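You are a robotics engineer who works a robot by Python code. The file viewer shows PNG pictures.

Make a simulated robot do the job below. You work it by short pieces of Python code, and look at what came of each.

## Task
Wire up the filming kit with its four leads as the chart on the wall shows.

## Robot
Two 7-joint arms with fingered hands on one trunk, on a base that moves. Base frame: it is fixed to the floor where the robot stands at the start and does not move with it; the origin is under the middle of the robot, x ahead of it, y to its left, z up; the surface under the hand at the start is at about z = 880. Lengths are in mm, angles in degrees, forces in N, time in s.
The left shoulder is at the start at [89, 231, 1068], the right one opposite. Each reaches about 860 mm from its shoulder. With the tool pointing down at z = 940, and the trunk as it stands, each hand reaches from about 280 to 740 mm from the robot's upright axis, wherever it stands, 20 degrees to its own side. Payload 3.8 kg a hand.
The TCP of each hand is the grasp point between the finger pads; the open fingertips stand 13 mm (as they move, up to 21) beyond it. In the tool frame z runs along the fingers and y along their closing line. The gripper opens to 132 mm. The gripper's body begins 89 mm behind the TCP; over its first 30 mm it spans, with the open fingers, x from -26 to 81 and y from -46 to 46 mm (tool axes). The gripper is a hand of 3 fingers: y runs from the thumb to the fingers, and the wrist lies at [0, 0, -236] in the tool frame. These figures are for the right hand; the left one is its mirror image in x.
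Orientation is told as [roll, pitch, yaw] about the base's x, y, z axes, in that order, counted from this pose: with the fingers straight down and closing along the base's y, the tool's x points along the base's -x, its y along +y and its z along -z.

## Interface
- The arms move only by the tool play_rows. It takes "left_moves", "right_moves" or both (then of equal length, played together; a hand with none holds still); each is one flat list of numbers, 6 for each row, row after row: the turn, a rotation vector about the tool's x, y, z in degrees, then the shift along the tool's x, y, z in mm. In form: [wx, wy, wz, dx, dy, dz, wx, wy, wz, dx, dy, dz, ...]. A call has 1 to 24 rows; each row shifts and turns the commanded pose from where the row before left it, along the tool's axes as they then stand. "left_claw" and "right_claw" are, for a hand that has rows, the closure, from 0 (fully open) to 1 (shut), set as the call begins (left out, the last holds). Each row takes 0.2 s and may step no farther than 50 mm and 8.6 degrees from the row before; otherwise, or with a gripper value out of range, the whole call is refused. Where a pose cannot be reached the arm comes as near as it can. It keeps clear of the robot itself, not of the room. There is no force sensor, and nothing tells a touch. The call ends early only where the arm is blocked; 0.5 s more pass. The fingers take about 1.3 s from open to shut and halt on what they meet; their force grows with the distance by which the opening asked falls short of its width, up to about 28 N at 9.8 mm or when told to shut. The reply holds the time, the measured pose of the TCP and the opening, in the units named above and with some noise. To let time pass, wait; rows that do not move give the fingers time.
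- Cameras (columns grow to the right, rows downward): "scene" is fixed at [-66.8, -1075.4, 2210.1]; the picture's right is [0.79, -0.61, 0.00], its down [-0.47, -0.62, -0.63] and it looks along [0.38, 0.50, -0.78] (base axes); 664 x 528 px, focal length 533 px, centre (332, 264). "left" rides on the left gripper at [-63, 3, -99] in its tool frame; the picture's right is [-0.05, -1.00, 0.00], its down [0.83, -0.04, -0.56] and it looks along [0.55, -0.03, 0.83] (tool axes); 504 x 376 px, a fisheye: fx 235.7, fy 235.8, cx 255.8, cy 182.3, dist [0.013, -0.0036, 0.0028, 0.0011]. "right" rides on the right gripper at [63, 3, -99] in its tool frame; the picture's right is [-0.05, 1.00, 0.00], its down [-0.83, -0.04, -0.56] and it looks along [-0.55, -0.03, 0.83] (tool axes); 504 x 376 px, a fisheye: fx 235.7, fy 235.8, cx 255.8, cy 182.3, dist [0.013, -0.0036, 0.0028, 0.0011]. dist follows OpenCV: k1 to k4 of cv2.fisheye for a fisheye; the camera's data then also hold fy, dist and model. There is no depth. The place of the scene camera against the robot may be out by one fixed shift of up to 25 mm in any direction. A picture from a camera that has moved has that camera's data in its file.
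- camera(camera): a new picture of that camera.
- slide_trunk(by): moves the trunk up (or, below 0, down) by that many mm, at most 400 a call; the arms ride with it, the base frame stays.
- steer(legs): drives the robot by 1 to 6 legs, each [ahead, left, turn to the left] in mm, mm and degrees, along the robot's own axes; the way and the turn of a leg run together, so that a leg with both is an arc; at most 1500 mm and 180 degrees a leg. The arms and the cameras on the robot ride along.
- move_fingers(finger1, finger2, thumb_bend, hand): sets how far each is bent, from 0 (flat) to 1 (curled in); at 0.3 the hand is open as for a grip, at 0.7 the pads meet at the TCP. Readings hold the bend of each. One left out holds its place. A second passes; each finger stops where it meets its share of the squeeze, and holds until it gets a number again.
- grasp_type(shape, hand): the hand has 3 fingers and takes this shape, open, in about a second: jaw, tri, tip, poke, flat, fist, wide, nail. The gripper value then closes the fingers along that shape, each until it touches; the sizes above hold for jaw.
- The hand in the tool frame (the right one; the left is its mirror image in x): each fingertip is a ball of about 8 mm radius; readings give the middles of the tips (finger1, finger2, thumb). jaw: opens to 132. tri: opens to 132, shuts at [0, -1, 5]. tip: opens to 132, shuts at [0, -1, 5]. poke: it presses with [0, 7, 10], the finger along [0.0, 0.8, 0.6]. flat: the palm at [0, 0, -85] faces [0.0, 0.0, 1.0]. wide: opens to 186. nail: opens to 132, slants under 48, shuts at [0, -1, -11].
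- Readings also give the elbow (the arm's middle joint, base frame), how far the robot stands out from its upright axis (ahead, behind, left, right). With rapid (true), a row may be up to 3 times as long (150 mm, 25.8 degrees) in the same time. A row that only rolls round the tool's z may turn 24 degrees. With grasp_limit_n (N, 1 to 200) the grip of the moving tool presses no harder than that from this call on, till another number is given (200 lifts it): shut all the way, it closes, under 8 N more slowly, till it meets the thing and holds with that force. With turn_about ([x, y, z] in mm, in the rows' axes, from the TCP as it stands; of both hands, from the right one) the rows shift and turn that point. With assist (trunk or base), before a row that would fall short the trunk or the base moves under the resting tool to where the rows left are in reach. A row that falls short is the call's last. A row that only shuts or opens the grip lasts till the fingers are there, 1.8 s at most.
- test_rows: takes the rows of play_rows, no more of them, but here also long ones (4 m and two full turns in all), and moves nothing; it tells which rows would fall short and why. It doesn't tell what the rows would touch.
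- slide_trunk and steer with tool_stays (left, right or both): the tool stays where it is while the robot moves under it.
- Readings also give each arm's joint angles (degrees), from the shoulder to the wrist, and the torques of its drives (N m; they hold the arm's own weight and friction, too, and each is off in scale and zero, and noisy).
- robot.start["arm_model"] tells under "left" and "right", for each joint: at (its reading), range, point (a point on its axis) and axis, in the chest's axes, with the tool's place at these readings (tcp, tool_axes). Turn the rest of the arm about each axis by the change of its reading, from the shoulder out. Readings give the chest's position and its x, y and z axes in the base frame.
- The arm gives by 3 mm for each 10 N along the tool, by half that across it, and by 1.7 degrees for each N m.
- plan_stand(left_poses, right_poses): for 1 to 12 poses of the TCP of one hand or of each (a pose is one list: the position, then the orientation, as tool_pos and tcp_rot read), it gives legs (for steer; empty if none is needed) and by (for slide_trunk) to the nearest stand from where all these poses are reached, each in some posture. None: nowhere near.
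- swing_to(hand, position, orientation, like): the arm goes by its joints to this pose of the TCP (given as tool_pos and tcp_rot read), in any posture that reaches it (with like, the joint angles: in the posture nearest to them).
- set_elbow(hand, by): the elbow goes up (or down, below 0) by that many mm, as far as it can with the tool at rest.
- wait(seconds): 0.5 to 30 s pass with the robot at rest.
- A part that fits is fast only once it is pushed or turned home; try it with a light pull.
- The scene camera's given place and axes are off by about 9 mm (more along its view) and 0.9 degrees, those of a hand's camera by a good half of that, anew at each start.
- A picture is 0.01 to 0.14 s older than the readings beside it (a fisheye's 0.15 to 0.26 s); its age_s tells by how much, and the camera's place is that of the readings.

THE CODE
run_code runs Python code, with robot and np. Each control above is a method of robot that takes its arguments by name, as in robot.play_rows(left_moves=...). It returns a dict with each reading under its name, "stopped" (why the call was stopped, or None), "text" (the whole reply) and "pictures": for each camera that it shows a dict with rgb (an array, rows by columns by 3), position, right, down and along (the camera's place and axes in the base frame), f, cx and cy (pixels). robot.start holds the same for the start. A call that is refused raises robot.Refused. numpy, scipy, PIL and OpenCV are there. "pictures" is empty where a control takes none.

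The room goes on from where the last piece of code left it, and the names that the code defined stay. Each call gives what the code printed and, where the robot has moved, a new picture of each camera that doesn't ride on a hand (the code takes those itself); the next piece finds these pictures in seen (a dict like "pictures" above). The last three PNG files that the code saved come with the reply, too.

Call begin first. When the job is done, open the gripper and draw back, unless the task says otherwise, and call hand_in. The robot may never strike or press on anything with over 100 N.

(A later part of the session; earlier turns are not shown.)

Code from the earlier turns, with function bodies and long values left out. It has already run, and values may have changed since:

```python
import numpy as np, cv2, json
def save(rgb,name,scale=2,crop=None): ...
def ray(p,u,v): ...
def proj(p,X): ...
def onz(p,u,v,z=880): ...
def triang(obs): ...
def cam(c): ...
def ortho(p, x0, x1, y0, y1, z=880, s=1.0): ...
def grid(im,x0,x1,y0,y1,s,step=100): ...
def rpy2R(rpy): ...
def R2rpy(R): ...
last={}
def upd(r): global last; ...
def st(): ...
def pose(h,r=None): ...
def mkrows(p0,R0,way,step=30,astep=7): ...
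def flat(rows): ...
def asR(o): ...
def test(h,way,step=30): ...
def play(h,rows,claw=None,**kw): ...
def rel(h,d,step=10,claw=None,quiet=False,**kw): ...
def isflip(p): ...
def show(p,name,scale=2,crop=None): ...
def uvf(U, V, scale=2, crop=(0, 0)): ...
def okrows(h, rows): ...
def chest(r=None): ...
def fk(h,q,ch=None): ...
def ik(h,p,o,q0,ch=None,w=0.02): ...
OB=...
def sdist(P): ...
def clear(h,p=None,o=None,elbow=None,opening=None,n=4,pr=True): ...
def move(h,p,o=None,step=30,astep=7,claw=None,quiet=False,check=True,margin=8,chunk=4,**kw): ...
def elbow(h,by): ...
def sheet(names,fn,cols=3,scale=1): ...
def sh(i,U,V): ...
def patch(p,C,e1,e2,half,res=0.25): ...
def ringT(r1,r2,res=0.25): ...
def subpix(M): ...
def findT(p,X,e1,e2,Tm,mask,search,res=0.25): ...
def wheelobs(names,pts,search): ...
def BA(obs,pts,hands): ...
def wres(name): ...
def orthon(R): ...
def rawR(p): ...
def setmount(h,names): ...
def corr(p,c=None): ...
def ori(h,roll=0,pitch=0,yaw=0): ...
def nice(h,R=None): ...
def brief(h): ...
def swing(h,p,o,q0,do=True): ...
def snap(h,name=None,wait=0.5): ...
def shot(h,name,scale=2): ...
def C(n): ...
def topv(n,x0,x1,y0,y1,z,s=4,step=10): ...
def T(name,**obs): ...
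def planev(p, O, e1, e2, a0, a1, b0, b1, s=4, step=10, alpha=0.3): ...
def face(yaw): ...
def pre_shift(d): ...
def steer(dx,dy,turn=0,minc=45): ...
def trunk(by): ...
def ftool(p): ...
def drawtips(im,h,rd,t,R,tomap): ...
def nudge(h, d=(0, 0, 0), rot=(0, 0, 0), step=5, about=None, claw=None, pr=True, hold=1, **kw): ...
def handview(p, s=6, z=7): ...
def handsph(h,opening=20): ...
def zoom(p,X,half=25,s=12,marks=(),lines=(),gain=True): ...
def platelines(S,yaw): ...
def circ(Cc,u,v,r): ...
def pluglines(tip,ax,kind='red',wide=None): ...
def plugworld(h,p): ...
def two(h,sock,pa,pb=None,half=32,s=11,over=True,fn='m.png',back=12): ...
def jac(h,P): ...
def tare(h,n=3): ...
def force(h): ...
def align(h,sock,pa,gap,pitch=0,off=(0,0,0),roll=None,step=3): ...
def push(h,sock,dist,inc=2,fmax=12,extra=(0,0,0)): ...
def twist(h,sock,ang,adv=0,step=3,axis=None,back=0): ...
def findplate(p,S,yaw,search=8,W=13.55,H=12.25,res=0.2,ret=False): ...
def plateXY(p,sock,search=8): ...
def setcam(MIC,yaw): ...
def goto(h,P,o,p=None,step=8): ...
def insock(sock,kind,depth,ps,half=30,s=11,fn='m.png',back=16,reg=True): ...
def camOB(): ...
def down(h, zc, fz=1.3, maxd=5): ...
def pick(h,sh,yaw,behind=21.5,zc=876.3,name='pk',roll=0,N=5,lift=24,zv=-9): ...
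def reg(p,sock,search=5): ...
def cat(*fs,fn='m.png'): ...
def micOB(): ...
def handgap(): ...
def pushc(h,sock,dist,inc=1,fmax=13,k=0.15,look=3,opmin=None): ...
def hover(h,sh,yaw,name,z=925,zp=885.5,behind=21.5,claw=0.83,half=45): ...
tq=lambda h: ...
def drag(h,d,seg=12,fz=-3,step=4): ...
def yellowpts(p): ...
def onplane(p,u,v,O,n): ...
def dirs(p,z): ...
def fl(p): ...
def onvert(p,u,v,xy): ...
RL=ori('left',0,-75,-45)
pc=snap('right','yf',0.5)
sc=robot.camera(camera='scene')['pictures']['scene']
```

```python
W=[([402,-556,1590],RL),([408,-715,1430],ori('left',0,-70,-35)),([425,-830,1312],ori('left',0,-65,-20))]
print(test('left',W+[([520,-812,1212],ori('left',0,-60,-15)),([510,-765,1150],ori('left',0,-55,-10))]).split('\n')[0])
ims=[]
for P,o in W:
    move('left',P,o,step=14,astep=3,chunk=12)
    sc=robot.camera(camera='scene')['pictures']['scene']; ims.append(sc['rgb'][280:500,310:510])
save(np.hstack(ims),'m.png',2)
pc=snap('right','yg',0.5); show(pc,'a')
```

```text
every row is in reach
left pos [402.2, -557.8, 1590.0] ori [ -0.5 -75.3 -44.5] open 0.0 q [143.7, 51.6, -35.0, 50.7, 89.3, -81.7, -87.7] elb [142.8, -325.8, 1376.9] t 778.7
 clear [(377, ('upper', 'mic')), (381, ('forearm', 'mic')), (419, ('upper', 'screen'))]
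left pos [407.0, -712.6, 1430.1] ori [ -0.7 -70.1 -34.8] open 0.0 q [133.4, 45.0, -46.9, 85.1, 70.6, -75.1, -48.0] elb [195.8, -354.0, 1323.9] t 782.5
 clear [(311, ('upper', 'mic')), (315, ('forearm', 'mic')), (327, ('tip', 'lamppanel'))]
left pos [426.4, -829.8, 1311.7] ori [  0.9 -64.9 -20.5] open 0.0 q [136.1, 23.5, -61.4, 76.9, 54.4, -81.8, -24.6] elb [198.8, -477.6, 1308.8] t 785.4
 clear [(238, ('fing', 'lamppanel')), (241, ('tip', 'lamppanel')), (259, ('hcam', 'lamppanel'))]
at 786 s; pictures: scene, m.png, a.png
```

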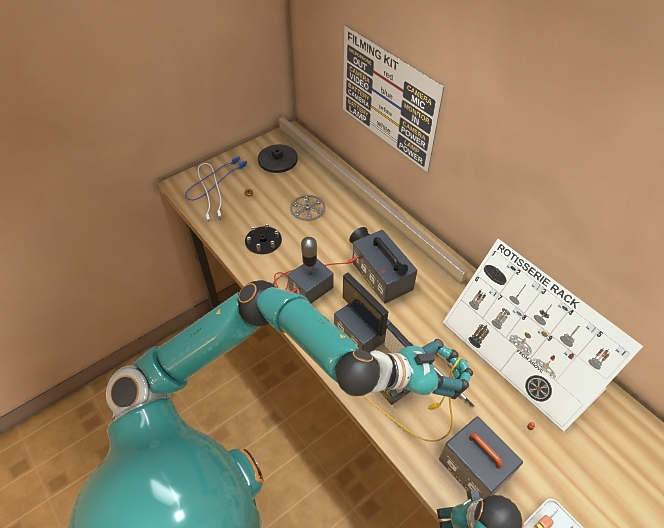

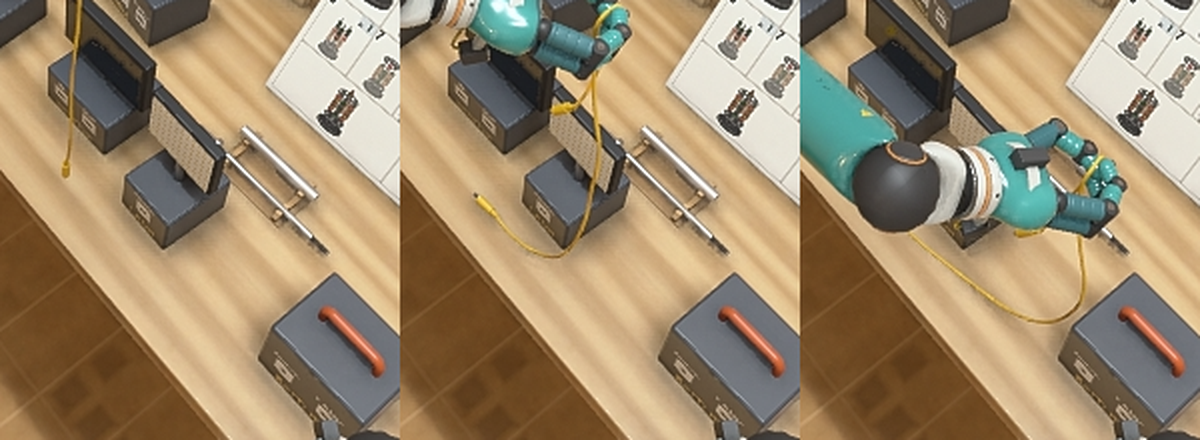

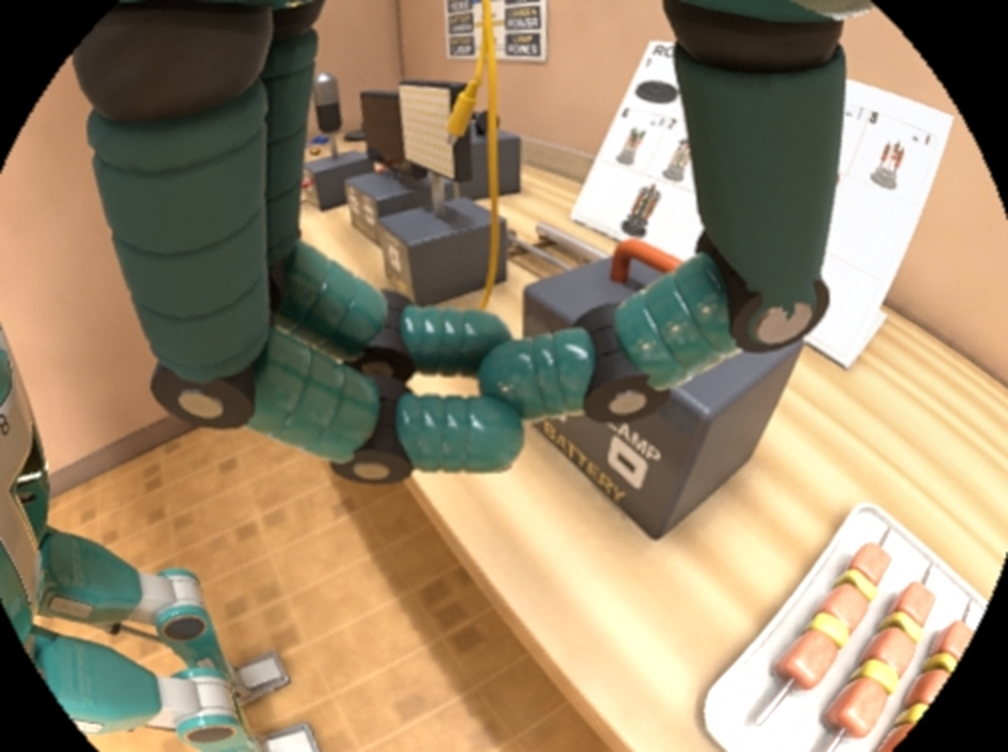

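```python
W=[([525,-815,1222],ori('left',0,-60,-15)),([535,-775,1160],ori('left',0,-52,-20))]
ims=[]
move('right',[330,-985,1040],ori('right',0,0,62),claw=0.3)
for P,o in W:
    move('left',P,o,step=12,astep=3,chunk=12)
    sc=robot.camera(camera='scene')['pictures']['scene']; ims.append(sc['rgb'][280:500,310:510])
save(np.hstack(ims),'m.png',2)
pc=snap('right','yg',0.5); show(pc,'a'); pd=snap('left','yh',0.5); show(pd,'b')
```

```text
right pos [330.5, -984.1, 1040.2] ori [-0.3  0.  62.1] open 89.9 q [129.7, 88.9, -99.3, 102.1, 111.5, -89.2, -114.9] elb [74.9, -1141.9, 1272.3] t 789.5
 clear [(62, ('tip', 'battery')), (68, ('fing', 'battery')), (86, ('fing', 'bathandle'))]
left pos [523.0, -816.5, 1221.1] ori [  0.4 -59.9 -15.5] open 0.0 q [129.1, 18.8, -66.1, 61.7, 52.1, -72.7, -29.8] elb [220.7, -494.7, 1256.7] t 792.5
 clear [(149, ('fing', 'lamppanel')), (150, ('hcam', 'lamppanel')), (154, ('tip', 'lamppanel'))]
left pos [536.7, -774.8, 1160.7] ori [ -0.1 -52.  -19.7] open 0.0 q [122.9, 25.9, -66.0, 67.6, 59.2, -70.4, -36.8] elb [237.5, -445.0, 1228.1] t 794.5
 clear [(82, ('fing', 'lamppanel')), (85, ('tip', 'lamppanel')), (87, ('hcam', 'lamppanel'))]
at 796 s; pictures: scene, m.png, a.png, b.png
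```

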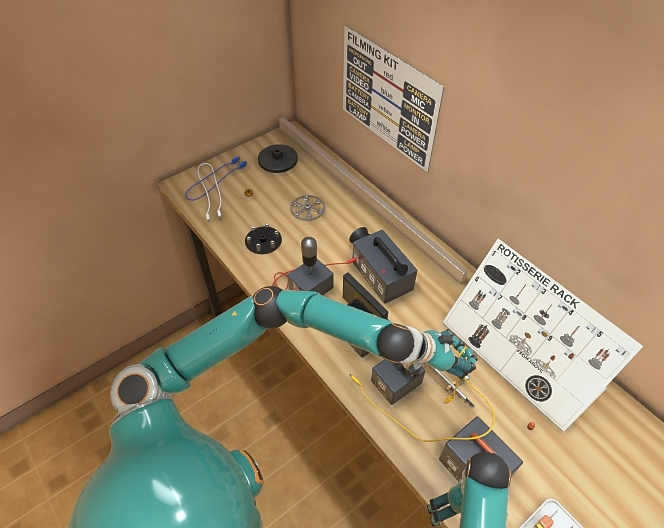

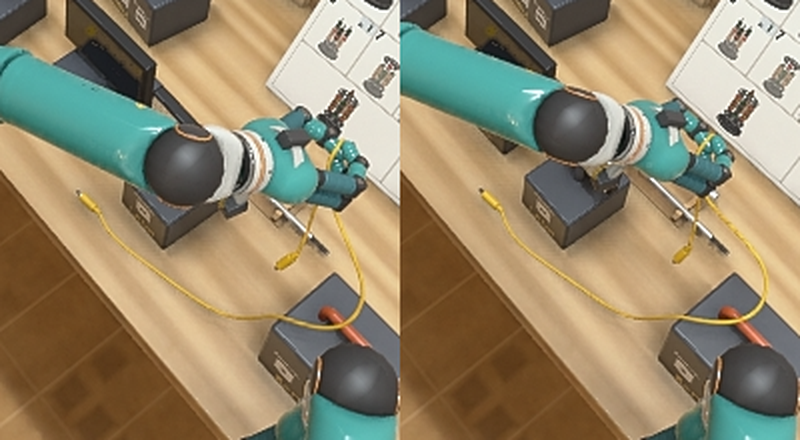

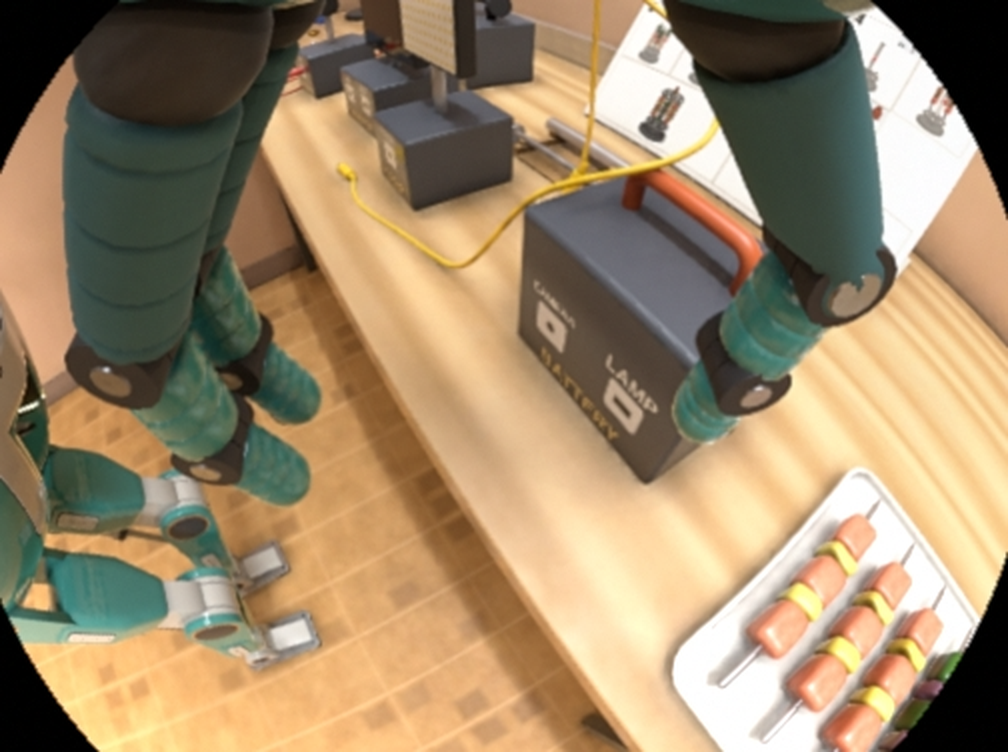

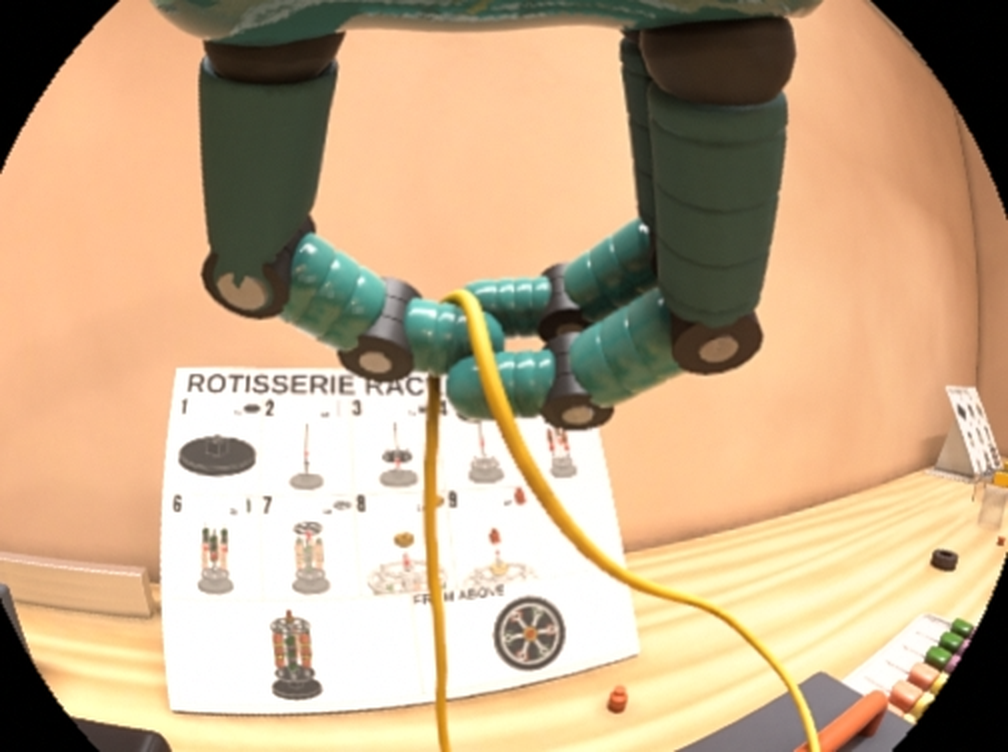

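```python
W=[([545,-775,1125],ori('left',0,-52,-15)),([450,-772,1085],ori('left',0,-45,-20)),([385,-750,1040],ori('left',0,-35,-35))]
ims=[];ims2=[]
for P,o in W:
    move('left',P,o,step=10,astep=3,chunk=12)
    sc=robot.camera(camera='scene')['pictures']['scene']; ims.append(sc['rgb'][300:500,320:520])
    pc=snap('right','yg',0.5); ims2.append(fl(pc)[0:200,130:380])
save(np.hstack(ims),'m.png',2); save(np.hstack(ims2),'a.png',2)
pd=snap('left','yh',0.5); show(pd,'b')
```

```text
left pos [542.8, -774.9, 1126.0] ori [ -0.4 -52.1 -14.7] open 0.0 q [120.8, 23.3, -68.3, 66.9, 54.4, -71.1, -30.1] elb [238.3, -460.5, 1212.4] t 797.5
 clear [(52, ('fing', 'lamppanel')), (62, ('tip', 'lamppanel')), (64, ('hcam', 'lamppanel'))]
left pos [450.2, -771.9, 1084.8] ori [ -0.1 -44.6 -20. ] open 0.0 q [117.3, 29.0, -67.1, 88.4, 59.0, -79.7, -23.1] elb [244.3, -420.9, 1201.4] t 800.9
 clear [(22, ('fing', 'lamppanel')), (39, ('tip', 'lamppanel')), (79, ('body', 'lamppanel'))]
left pos [384.1, -749.6, 1042.0] ori [ -0.1 -34.9 -35.2] open 0.0 q [111.9, 35.8, -65.0, 100.5, 69.9, -78.3, -34.3] elb [244.1, -378.2, 1189.0] t 803.6
 clear [(58, ('fing', 'lamppanel')), (66, ('tip', 'lamppanel')), (95, ('body', 'lamppanel'))]
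at 805 s; pictures: scene, m.png, a.png, b.png
```

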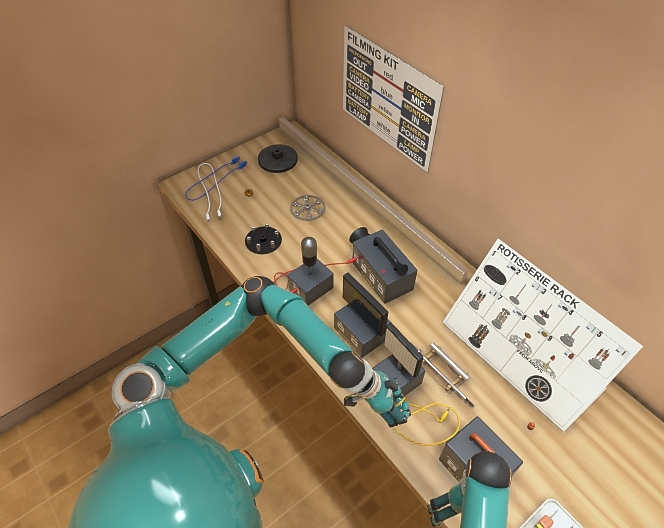

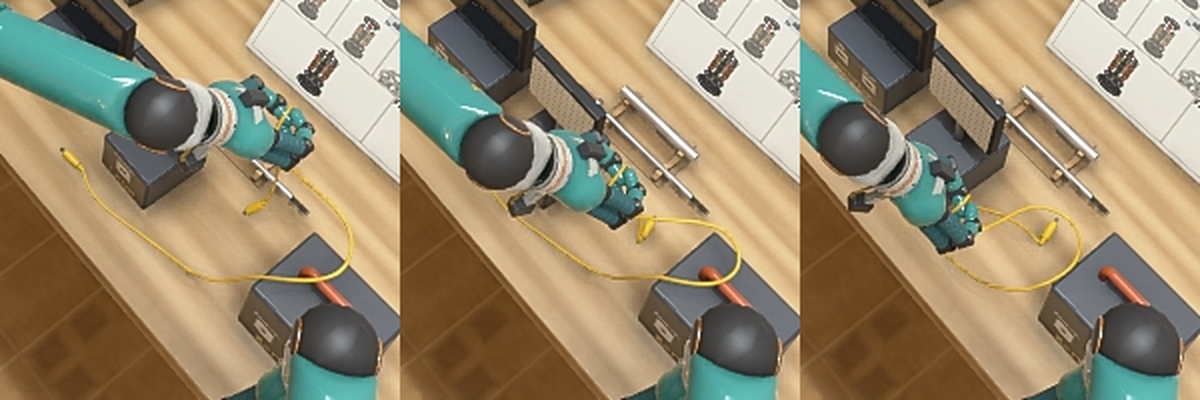

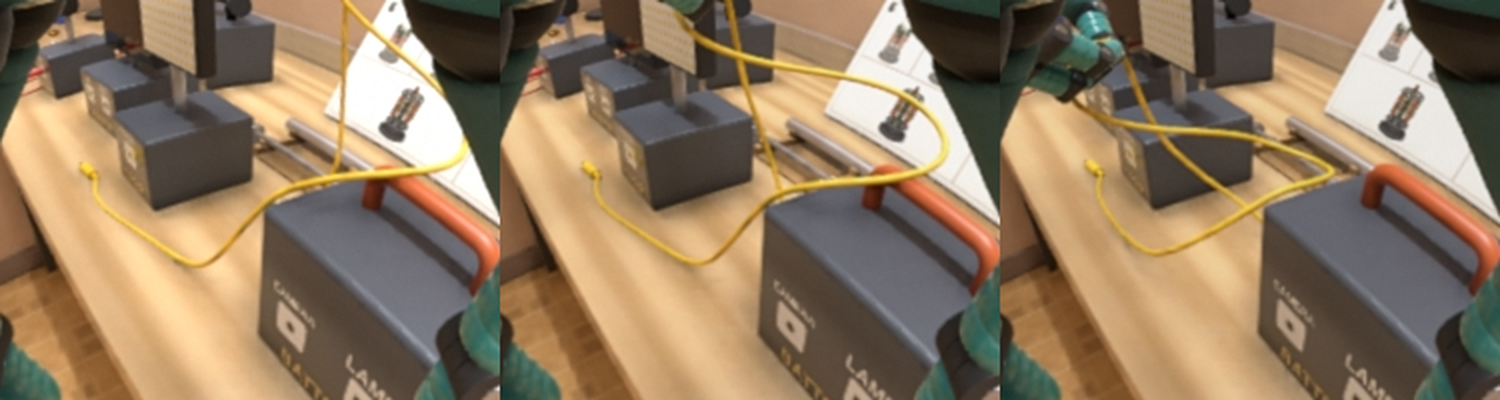

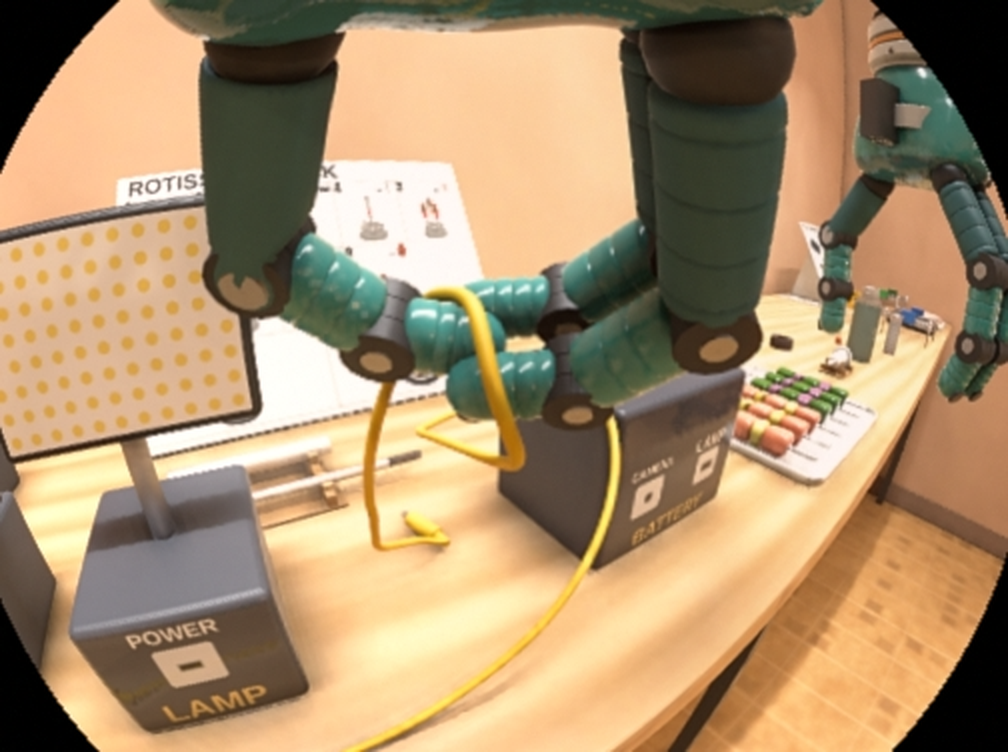

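```python
W=[([370,-700,985],ori('left',0,-20,-30)),([375,-665,925],ori('left',0,-5,-20))]
ims=[];ims2=[]
for P,o in W:
    move('left',P,o,step=10,astep=3,chunk=12)
    sc=robot.camera(camera='scene')['pictures']['scene']; ims.append(sc['rgb'][300:500,320:520])
    pc=snap('right','yg',0.5); ims2.append(fl(pc)[0:200,130:380])
save(np.hstack(ims),'m.png',3); save(np.hstack(ims2),'a.png',2)
pd=snap('left','yh',0.5); show(pd,'b')
```

```text
left pos [370.2, -700.7, 984.1] ori [  0.2 -20.  -30.2] open 0.0 q [108.8, 36.5, -67.0, 97.7, 78.4, -85.2, -35.2] elb [246.3, -371.2, 1169.4] t 806.6
 clear [(60, ('fing', 'lampbase')), (61, ('tip', 'lampbase')), (68, ('fing', 'lamppanel'))]
left pos [375.1, -664.3, 923.7] ori [ -0.1  -5.  -19.7] open 0.0 q [104.8, 33.6, -70.0, 85.9, 85.6, -90.0, -35.2] elb [249.2, -380.9, 1146.3] t 809.2
 clear [(33, ('fing', 'lampbase')), (37, ('tip', 'lampbase')), (45, ('hbox', 'lamppanel'))]
at 810 s; pictures: scene, m.png, a.png, b.png
```

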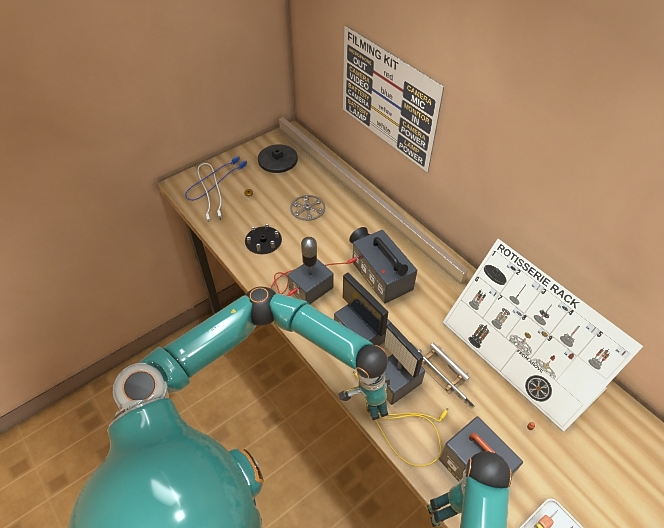

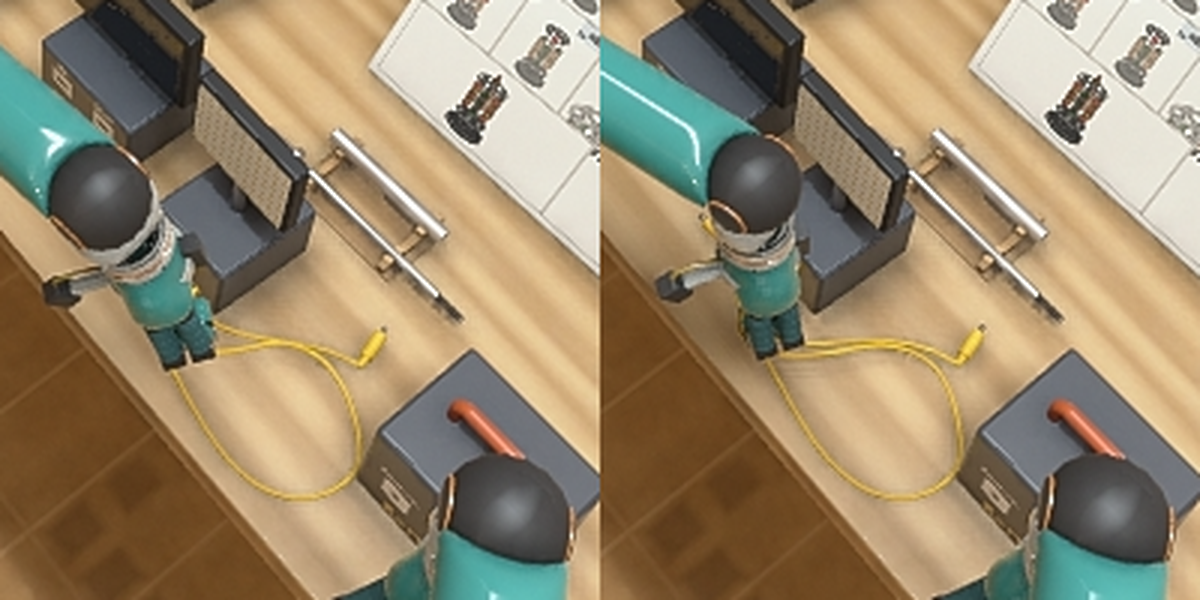

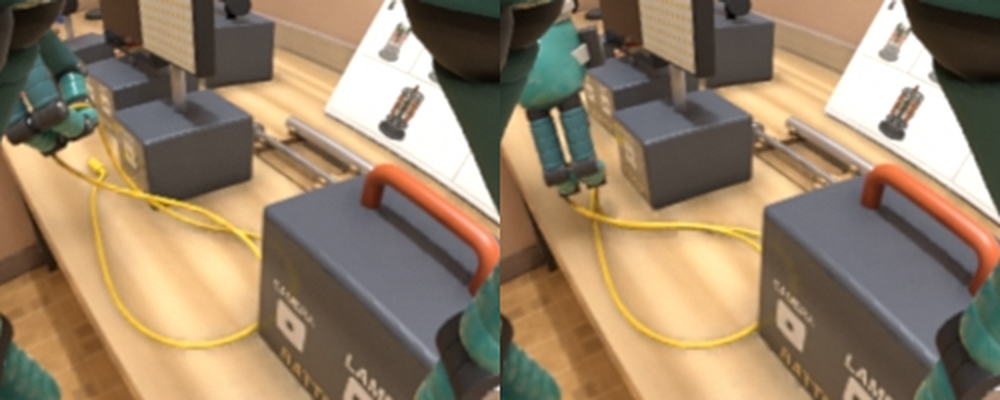

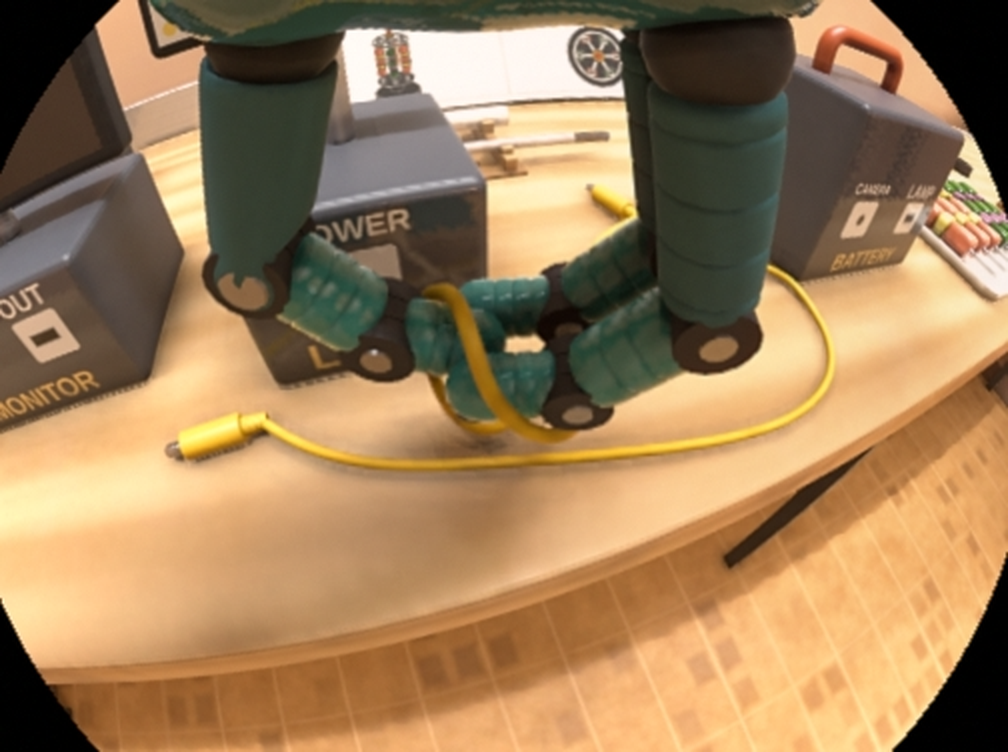

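```python
move('left',[378,-668,912],ori('left',0,0,-12),step=8)
nudge('left',claw=0.35,grasp_limit_n=200,hold=6)
pa=snap('left','yi',0.5)
nudge('left',(0,0,30),step=10)
pb=snap('left','yj',0.5)
save(np.hstack([fl(pa),fl(pb)]),'m.png',1)
```

```text
left pos [377.8, -669.9, 912.7] ori [ -0.2   0.1 -12.3] open 0.0 q [104.7, 29.8, -70.2, 77.9, 88.1, -92.4, -32.2] elb [250.8, -397.6, 1134.0] t 810.9
 clear [(31, ('fing', 'lampbase')), (31, ('hbox', 'lamppanel')), (31, ('tip', 'lampbase'))]
left [377.8, -669.8, 913.0] [ -0.2   0.  -12.4] op 86.3 tq [17.13, 4.3, 6.26, -0.18, 0.04, 0.1, 0.01] tips [[-11.2, 51.1, 4.8], [12.1, 50.9, 5.7], [0.1, -52.5, 3.6]]
left [377.9, -668.7, 942.0] [ -0.2   0.  -12.4] op 86.3 tq [17.73, 4.76, 6.38, -0.14, 0.13, 0.01, -0.02] tips [[-11.2, 51.1, 4.8], [12.1, 50.9, 5.7], [0.1, -52.5, 3.6]]
at 815 s; pictures: scene, m.png
```

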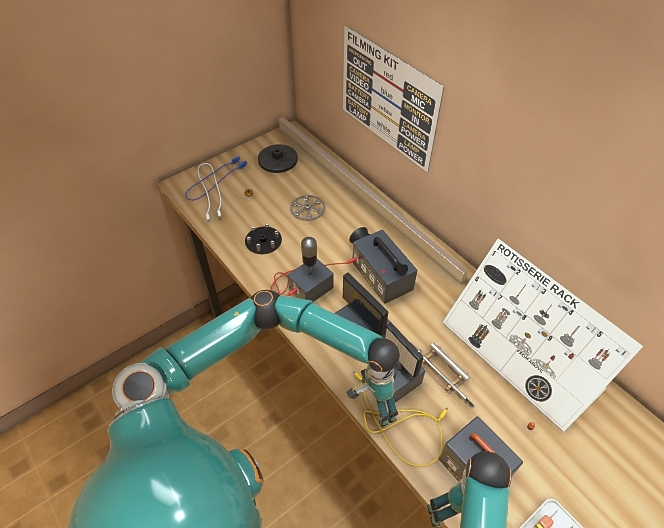

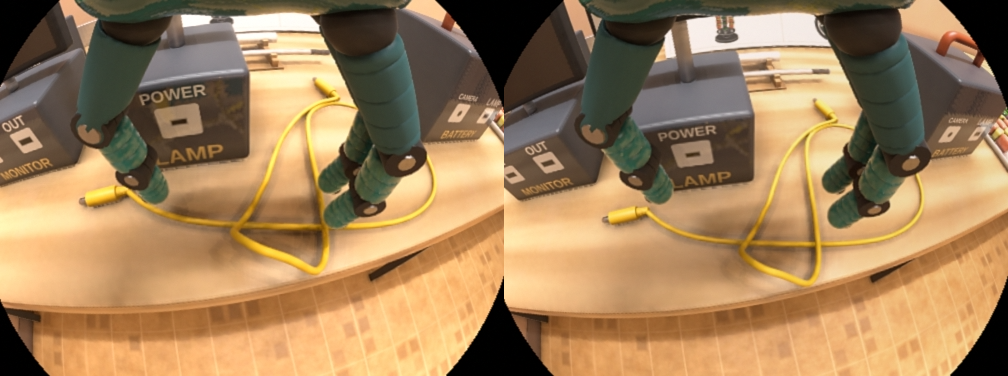

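```python
nudge('left',(-10,0,30),step=15,claw=0.6)
move('left',[395,-770,985],ori('left',0,0,-5))
pb=snap('left','yk',0.5)
save(topv(pb,320,580,-900,-660,885.5,s=3.5,step=20),'m.png',1)
```

```text
left [368.0, -669.2, 973.9] [ -0.2   0.  -12.4] op 53.4 tq [16.74, 4.15, 6.27, -0.72, 0.03, 0.1, -0.03] tips [[-11.5, 33.3, -7.3], [11.6, 34.3, -8.2], [-0.9, -37.1, -5.6]]
left pos [394.5, -769.0, 982.6] ori [ 0.1  0.  -5.1] open 52.8 q [118.0, 10.3, -68.0, 46.6, 90.6, -97.5, -33.3] elb [227.3, -523.3, 1180.6] t 818.1
 clear [(34, ('fing', 'battery')), (39, ('tip', 'battery')), (51, ('fing', 'lamppanel'))]
at 819 s; pictures: scene, m.png
```

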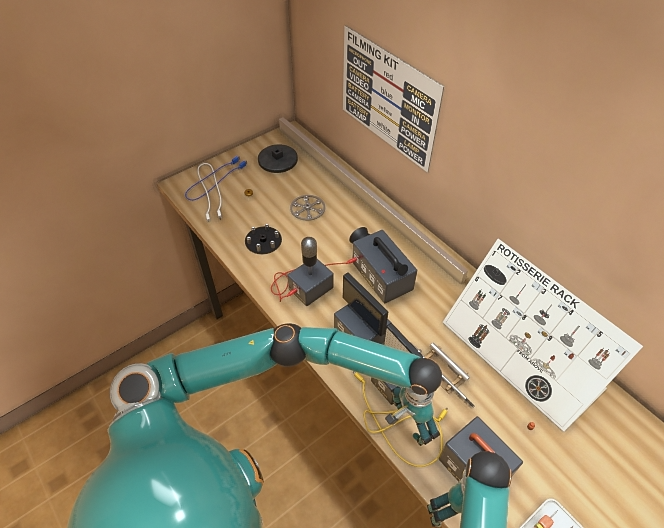

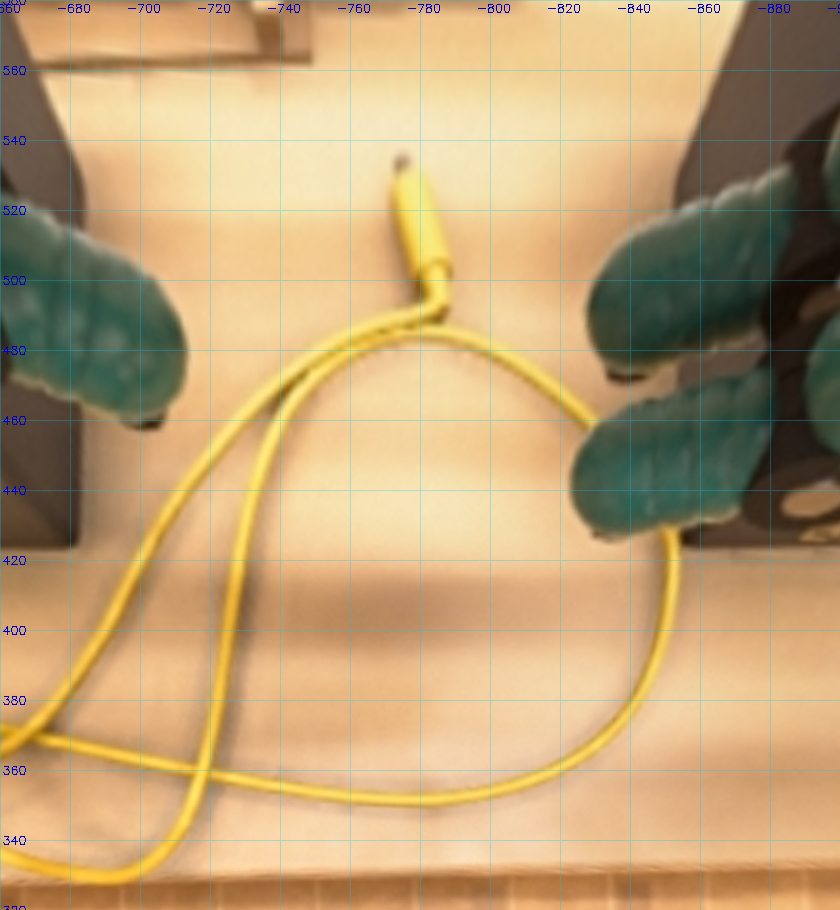

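```python
move('left',[290,-640,1060],ori('left',0,0,0),claw=0.83)
move('right',[250,-950,1080],ori('right',0,0,20))
steer(105,-140)
print(chest())
```

```text
left pos [289.5, -638.9, 1060.5] ori [ 0.1 -0.3  0.1] open 21.8 q [118.6, 42.3, -64.7, 98.0, 105.8, -101.3, -5.3] elb [233.2, -352.5, 1232.6] t 820.9
 clear [(144, ('hbox', 'lamppanel')), (149, ('fing', 'lamppanel')), (150, ('tip', 'lamppanel'))]
right pos [251.2, -952.1, 1080.7] ori [ 0.1 -0.1 19.9] open 89.2 q [135.8, 95.5, -94.9, 117.6, 116.8, -94.6, -60.9] elb [37.8, -1155.7, 1280.1] t 822.7
 clear [(171, ('tip', 'battery')), (176, ('fing', 'battery')), (195, ('tip', 'tray'))]
shift clearance [(60, ('fing', 'lamppanel')), (117, ('tip', 'battery'))]
base [-33.5, -790.1, -0.1]
left pos [397.2, -782.0, 1060.9] ori [ 0.3 -0.1  0. ] open 21.8 q [118.0, 42.1, -65.0, 97.8, 105.7, -101.1, -5.6] elb [338.1, -495.9, 1234.1] t 824.4
right pos [359.1, -1095.5, 1079.4] ori [ 0.3 -0.1 19.9] open 89.2 q [135.8, 95.5, -94.8, 117.5, 116.9, -94.7, -61.1] elb [144.7, -1297.1, 1281.0] t 824.4
(array([ -12.8, -790.4, 1134.8]), array([[ 0.9,  0. ,  0.3],
       [-0. ,  1. , -0. ],
       [-0.3,  0. ,  0.9]]))
at 824 s; pictures: scene
```

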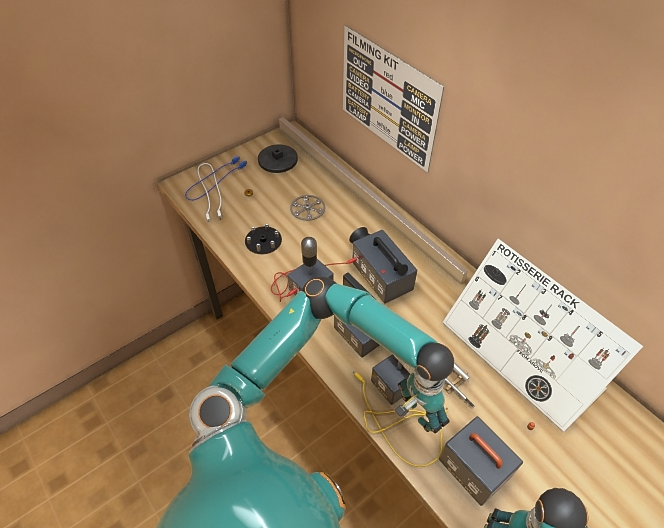

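```python
move('left',[440,-778,1000],ori('left',0,0,8))
elbow('left',80)
move('left',[503,-778,935],ori('left',0,0,12),step=15)
pb=snap('left','yl',0.5)
save(topv(pb,460,560,-870,-730,885.5,s=7,step=10),'m.png',1)
print(ftool(pb)[0])
print(clear('left',np.array([505,-780,876.]),ori('left',0,0,14),opening=22,n=6))
```

```text
left pos [439.6, -776.9, 999.9] ori [-0.  -0.1  7.9] open 21.8 q [112.2, 40.5, -68.9, 92.6, 98.6, -96.5, -4.6] elb [347.0, -493.0, 1198.6] t 825.4
 clear [(24, ('fing', 'lamppanel')), (36, ('body', 'lamppanel')), (39, ('fing', 'battery'))]
left pos [438.4, -776.9, 999.6] ori [-0.  -0.1  7.9] open 21.8 q [129.0, 43.4, -92.3, 93.0, 113.3, -80.1, -9.2] elb [327.2, -500.1, 1276.3] t 826.6
 clear [(25, ('fing', 'lamppanel')), (36, ('body', 'lamppanel')), (39, ('fing', 'battery'))]
left pos [502.5, -778.2, 935.7] ori [-0.2  0.1 12. ] open 21.8 q [121.9, 36.5, -95.3, 77.8, 109.8, -77.0, -14.9] elb [345.0, -528.5, 1227.8] t 828.8
 clear [(10, ('fing', 'battery')), (14, ('fing', 'lamppanel')), (30, ('body', 'lamppanel'))]
[ 502.3 -778.5  936.1]
 clear [(1, ('forearm', 'lamppanel')), (8, ('fing', 'battery')), (13, ('fing', 'shaft')), (17, ('tip', 'shaft')), (29, ('body', 'battery')), (32, ('tip', 'battery'))]
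[(1, ('forearm', 'lamppanel')), (8, ('fing', 'battery')), (13, ('fing', 'shaft')), (17, ('tip', 'shaft')), (29, ('body', 'battery')), (32, ('tip', 'battery'))]
at 829 s; pictures: scene, m.png
```

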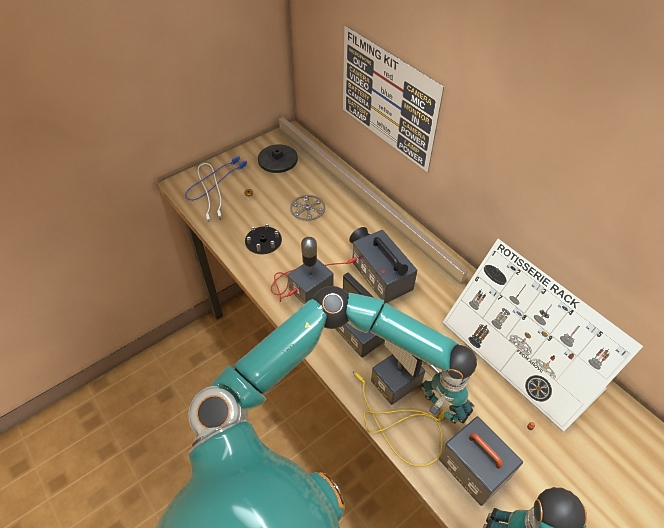

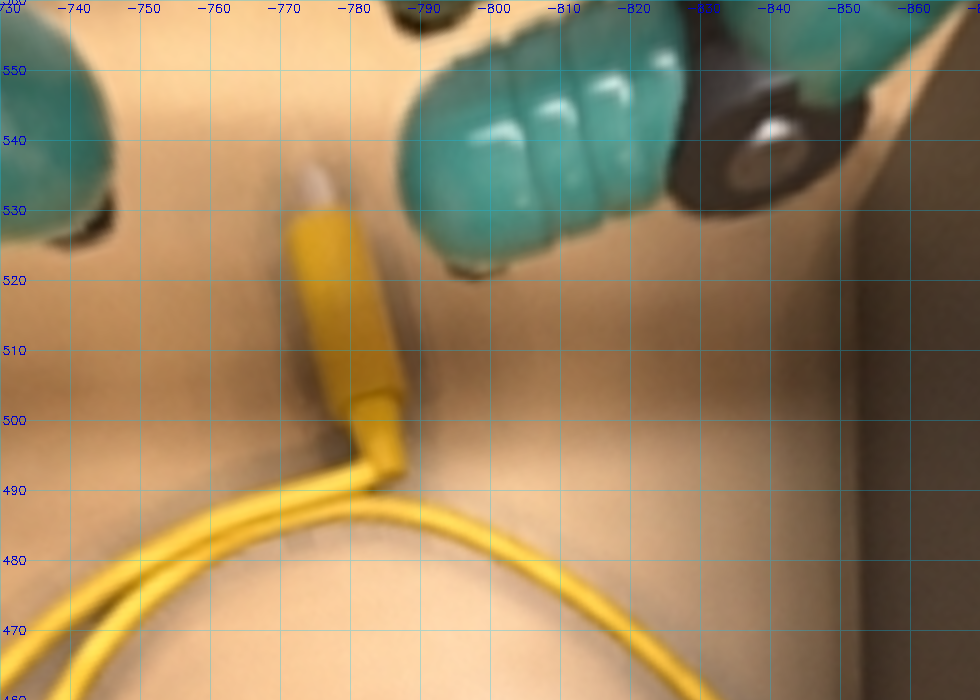

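```python
r=robot.steer(legs=[[0,-85,0]],tool_stays='left'); upd(r); print(r['stopped']); brief('left'); brief('right')
elbow('left',60)
e=np.array(last['left_elbow']) if 'left_elbow' in last else None; print(e)
print(clear('left',np.array([505,-780,876.]),ori('left',0,0,14),elbow=e-[0,0,40],opening=22,n=4))
```

```text
None
left pos [503.0, -779.4, 935.7] ori [-0.3  0.  12. ] open 21.8 q [119.5, 49.5, -95.9, 87.2, 107.7, -76.2, -18.8] elb [326.3, -544.2, 1232.7] t 831.7
right pos [356.8, -1177.4, 1080.3] ori [ 0.1  0.  20. ] open 89.2 q [136.0, 95.5, -94.8, 117.5, 116.9, -94.8, -61.1] elb [139.9, -1383.4, 1279.5] t 831.7
left pos [502.9, -778.6, 938.4] ori [-0.3 -0.2 11.9] open 21.8 q [134.0, 45.6, -118.4, 87.0, 123.8, -63.2, -25.5] elb [316.0, -577.7, 1292.6] t 833.0
 clear [(9, ('fing', 'battery')), (14, ('fing', 'lamppanel')), (30, ('body', 'lamppanel'))]
[ 316.  -577.7 1292.6]
 clear [(8, ('fing', 'battery')), (11, ('forearm', 'lamppanel')), (13, ('fing', 'shaft')), (17, ('tip', 'shaft'))]
[(8, ('fing', 'battery')), (11, ('forearm', 'lamppanel')), (13, ('fing', 'shaft')), (17, ('tip', 'shaft'))]
at 833 s; pictures: scene
```

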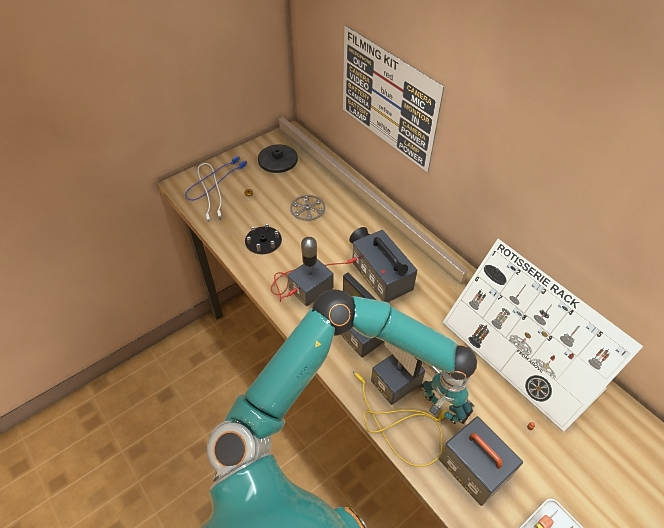

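```python
def pick2(h,sh,yaw,behind=16,N=5,lift=24,side=0,zc=876.3,name='pk'):
    u=np.array([np.cos(np.radians(yaw)),np.sin(np.radians(yaw))]); v=np.array([-u[1],u[0]])
    c=np.array(sh)-behind*u+side*v; o=ori(h,0,0,yaw)
    goto(h,[c[0],c[1],zc+22],o); clear(h,n=3)
    tare(h)
    goto(h,[c[0],c[1],zc+2.5],o,step=5); clear(h,n=3)
    down(h,zc)
    pa=snap(h,name+'a')
    nudge(h,claw=1.0,grasp_limit_n=N,hold=6)
    pb=snap(h,name+'b')
    if lift:
        nudge(h,(0,0,lift),step=8)
    pc=snap(h,name+'c')
    save(np.hstack([handview(p,6,-8.5) for p in (pa,pb,pc)]),'m.png',1)
    return pc
pc=pick2('left',(526.5,-776),14.5,behind=16.5,side=0.5)
```

```text
clear [(10, ('fing', 'battery')), (12, ('fing', 'shaft')), (13, ('tip', 'shaft'))]
 clear [(7, ('fing', 'shaft')), (8, ('fing', 'battery')), (12, ('tip', 'shaft'))]
touch [510.3, -780.6, 877.0] [-0.  -0.  -2.2]
left [509.7, -779.5, 877.8] [ 0.4 -0.1 14.6] op 7.4 tq [15.83, 4.54, 4.23, -2.8, 0.01, 0.01, 0.01] tips [[-11.9, 11.0, -10.3], [11.6, 9.3, -11.1], [0.4, -13.0, -11.8]]
left [510.4, -779.3, 901.1] [ 0.4 -0.1 14.5] op 6.8 tq [16.64, 4.37, 4.8, -3.12, 0.08, -0.01, 0.03] tips [[-11.9, 11.0, -10.3], [11.6, 9.3, -11.1], [0.4, -13.0, -11.8]]
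at 844 s; pictures: scene, m.png
```

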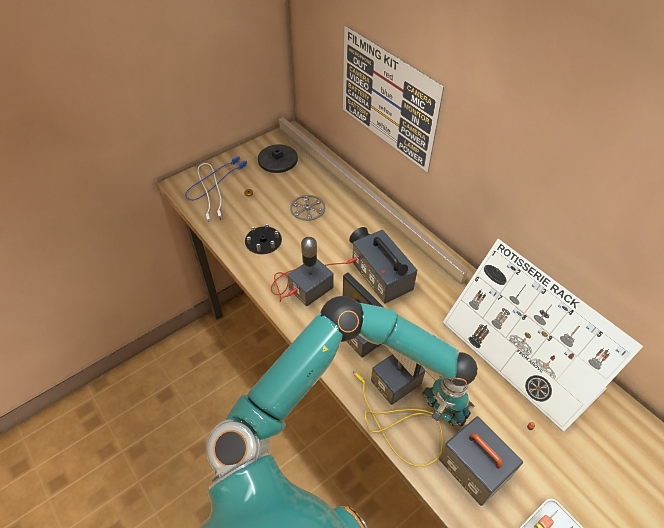

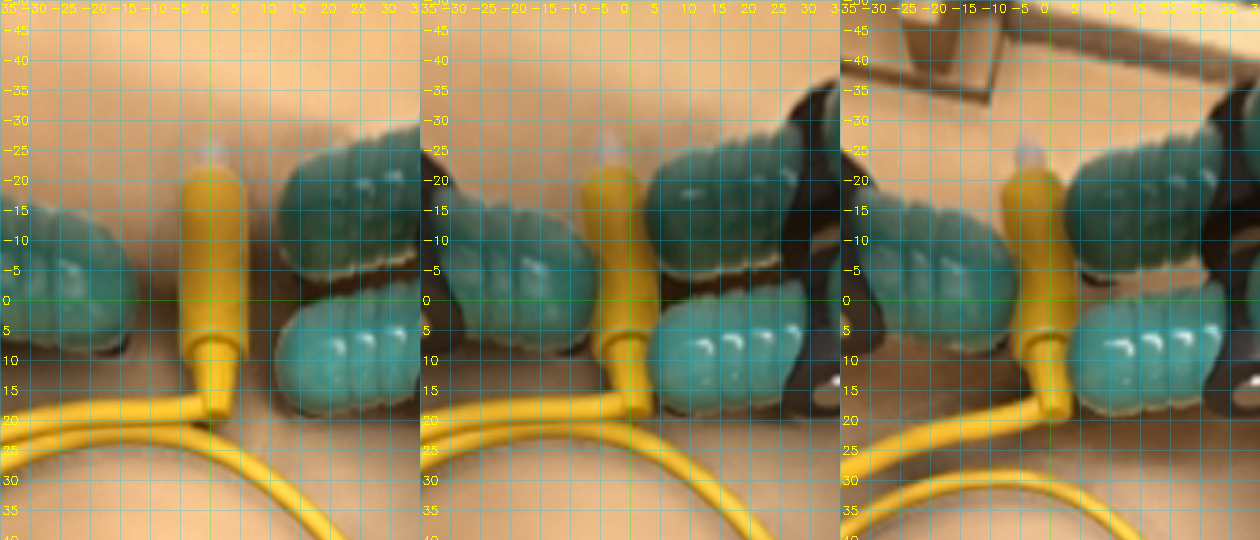

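```python
move('left',[470,-780,925],ori('left',0,0,8),step=12,margin=5)
move('left',[385,-790,925],ori('left',0,0,0),step=12)
pa=snap('left','ym')
move('left',[378,-888,918],ori('left',0,0,-3),step=12)
pb=snap('left','yn')
save(np.hstack([handview(p,6,-8.5) for p in (pa,pb)]),'m.png',1); show(pb,'a')
```

```text
left pos [469.3, -781.0, 923.6] ori [0.  0.  7.8] open 6.7 q [134.3, 46.7, -119.6, 95.2, 121.0, -59.2, -23.8] elb [312.6, -571.4, 1298.4] t 845.9
 clear [(10, ('fing', 'battery')), (26, ('fing', 'lamppanel')), (32, ('fing', 'bathandle'))]
Traceback (most recent call last):
  File "code128", line 2, in <module>
    move('left',[385,-790,925],ori('left',0,0,0),step=12)
    ~~~~^^^^^^^^^^^^^^^^^^^^^^^^^^^^^^^^^^^^^^^^^^^^^^^^^
  File "code15", line 13, in move
    if b[0][0]<margin: raise RuntimeError('hand too near at t=%.1f %s'%(t,b))
                       ^^^^^^^^^^^^^^^^^^^^^^^^^^^^^^^^^^^^^^^^^^^^^^^^^^^^^^
RuntimeError: hand too near at t=0.4 [(7, ('fing', 'battery')), (34, ('fing', 'bathandle')), (37, ('fing', 'lamppanel')), (37, ('tip', 'battery'))]
at 846 s; pictures: scene
```

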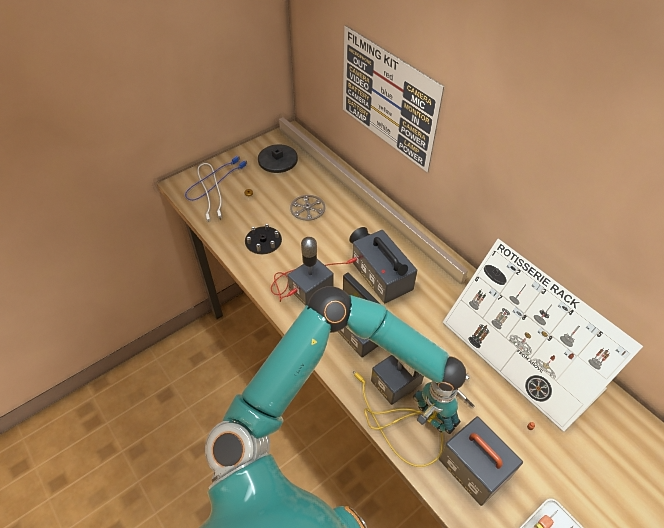

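```python
move('left',[385,-778,925],ori('left',0,0,0),step=12)
pa=snap('left','ym')
move('left',[378,-888,918],ori('left',0,0,-3),step=12)
pb=snap('left','yn')
save(np.hstack([handview(p,6,-8.5) for p in (pa,pb)]),'m.png',1); show(pb,'a')
```

```text
left pos [385.8, -776.7, 925.5] ori [-0.3 -0.2  0.3] open 6.7 q [141.1, 52.0, -121.7, 115.6, 115.3, -53.4, -16.9] elb [288.9, -546.5, 1328.1] t 849.1
 clear [(27, ('fing', 'battery')), (51, ('tip', 'battery')), (54, ('fing', 'lampbase'))]
left pos [377.8, -889.3, 916.8] ori [ 0.1  0.2 -3.1] open 6.7 q [140.0, 34.1, -115.0, 104.4, 120.4, -54.1, -13.0] elb [306.3, -648.7, 1319.2] t 853.1
 clear [(27, ('fing', 'battery')), (27, ('tip', 'battery')), (33, ('body', 'battery'))]
at 854 s; pictures: scene, m.png, a.png
```

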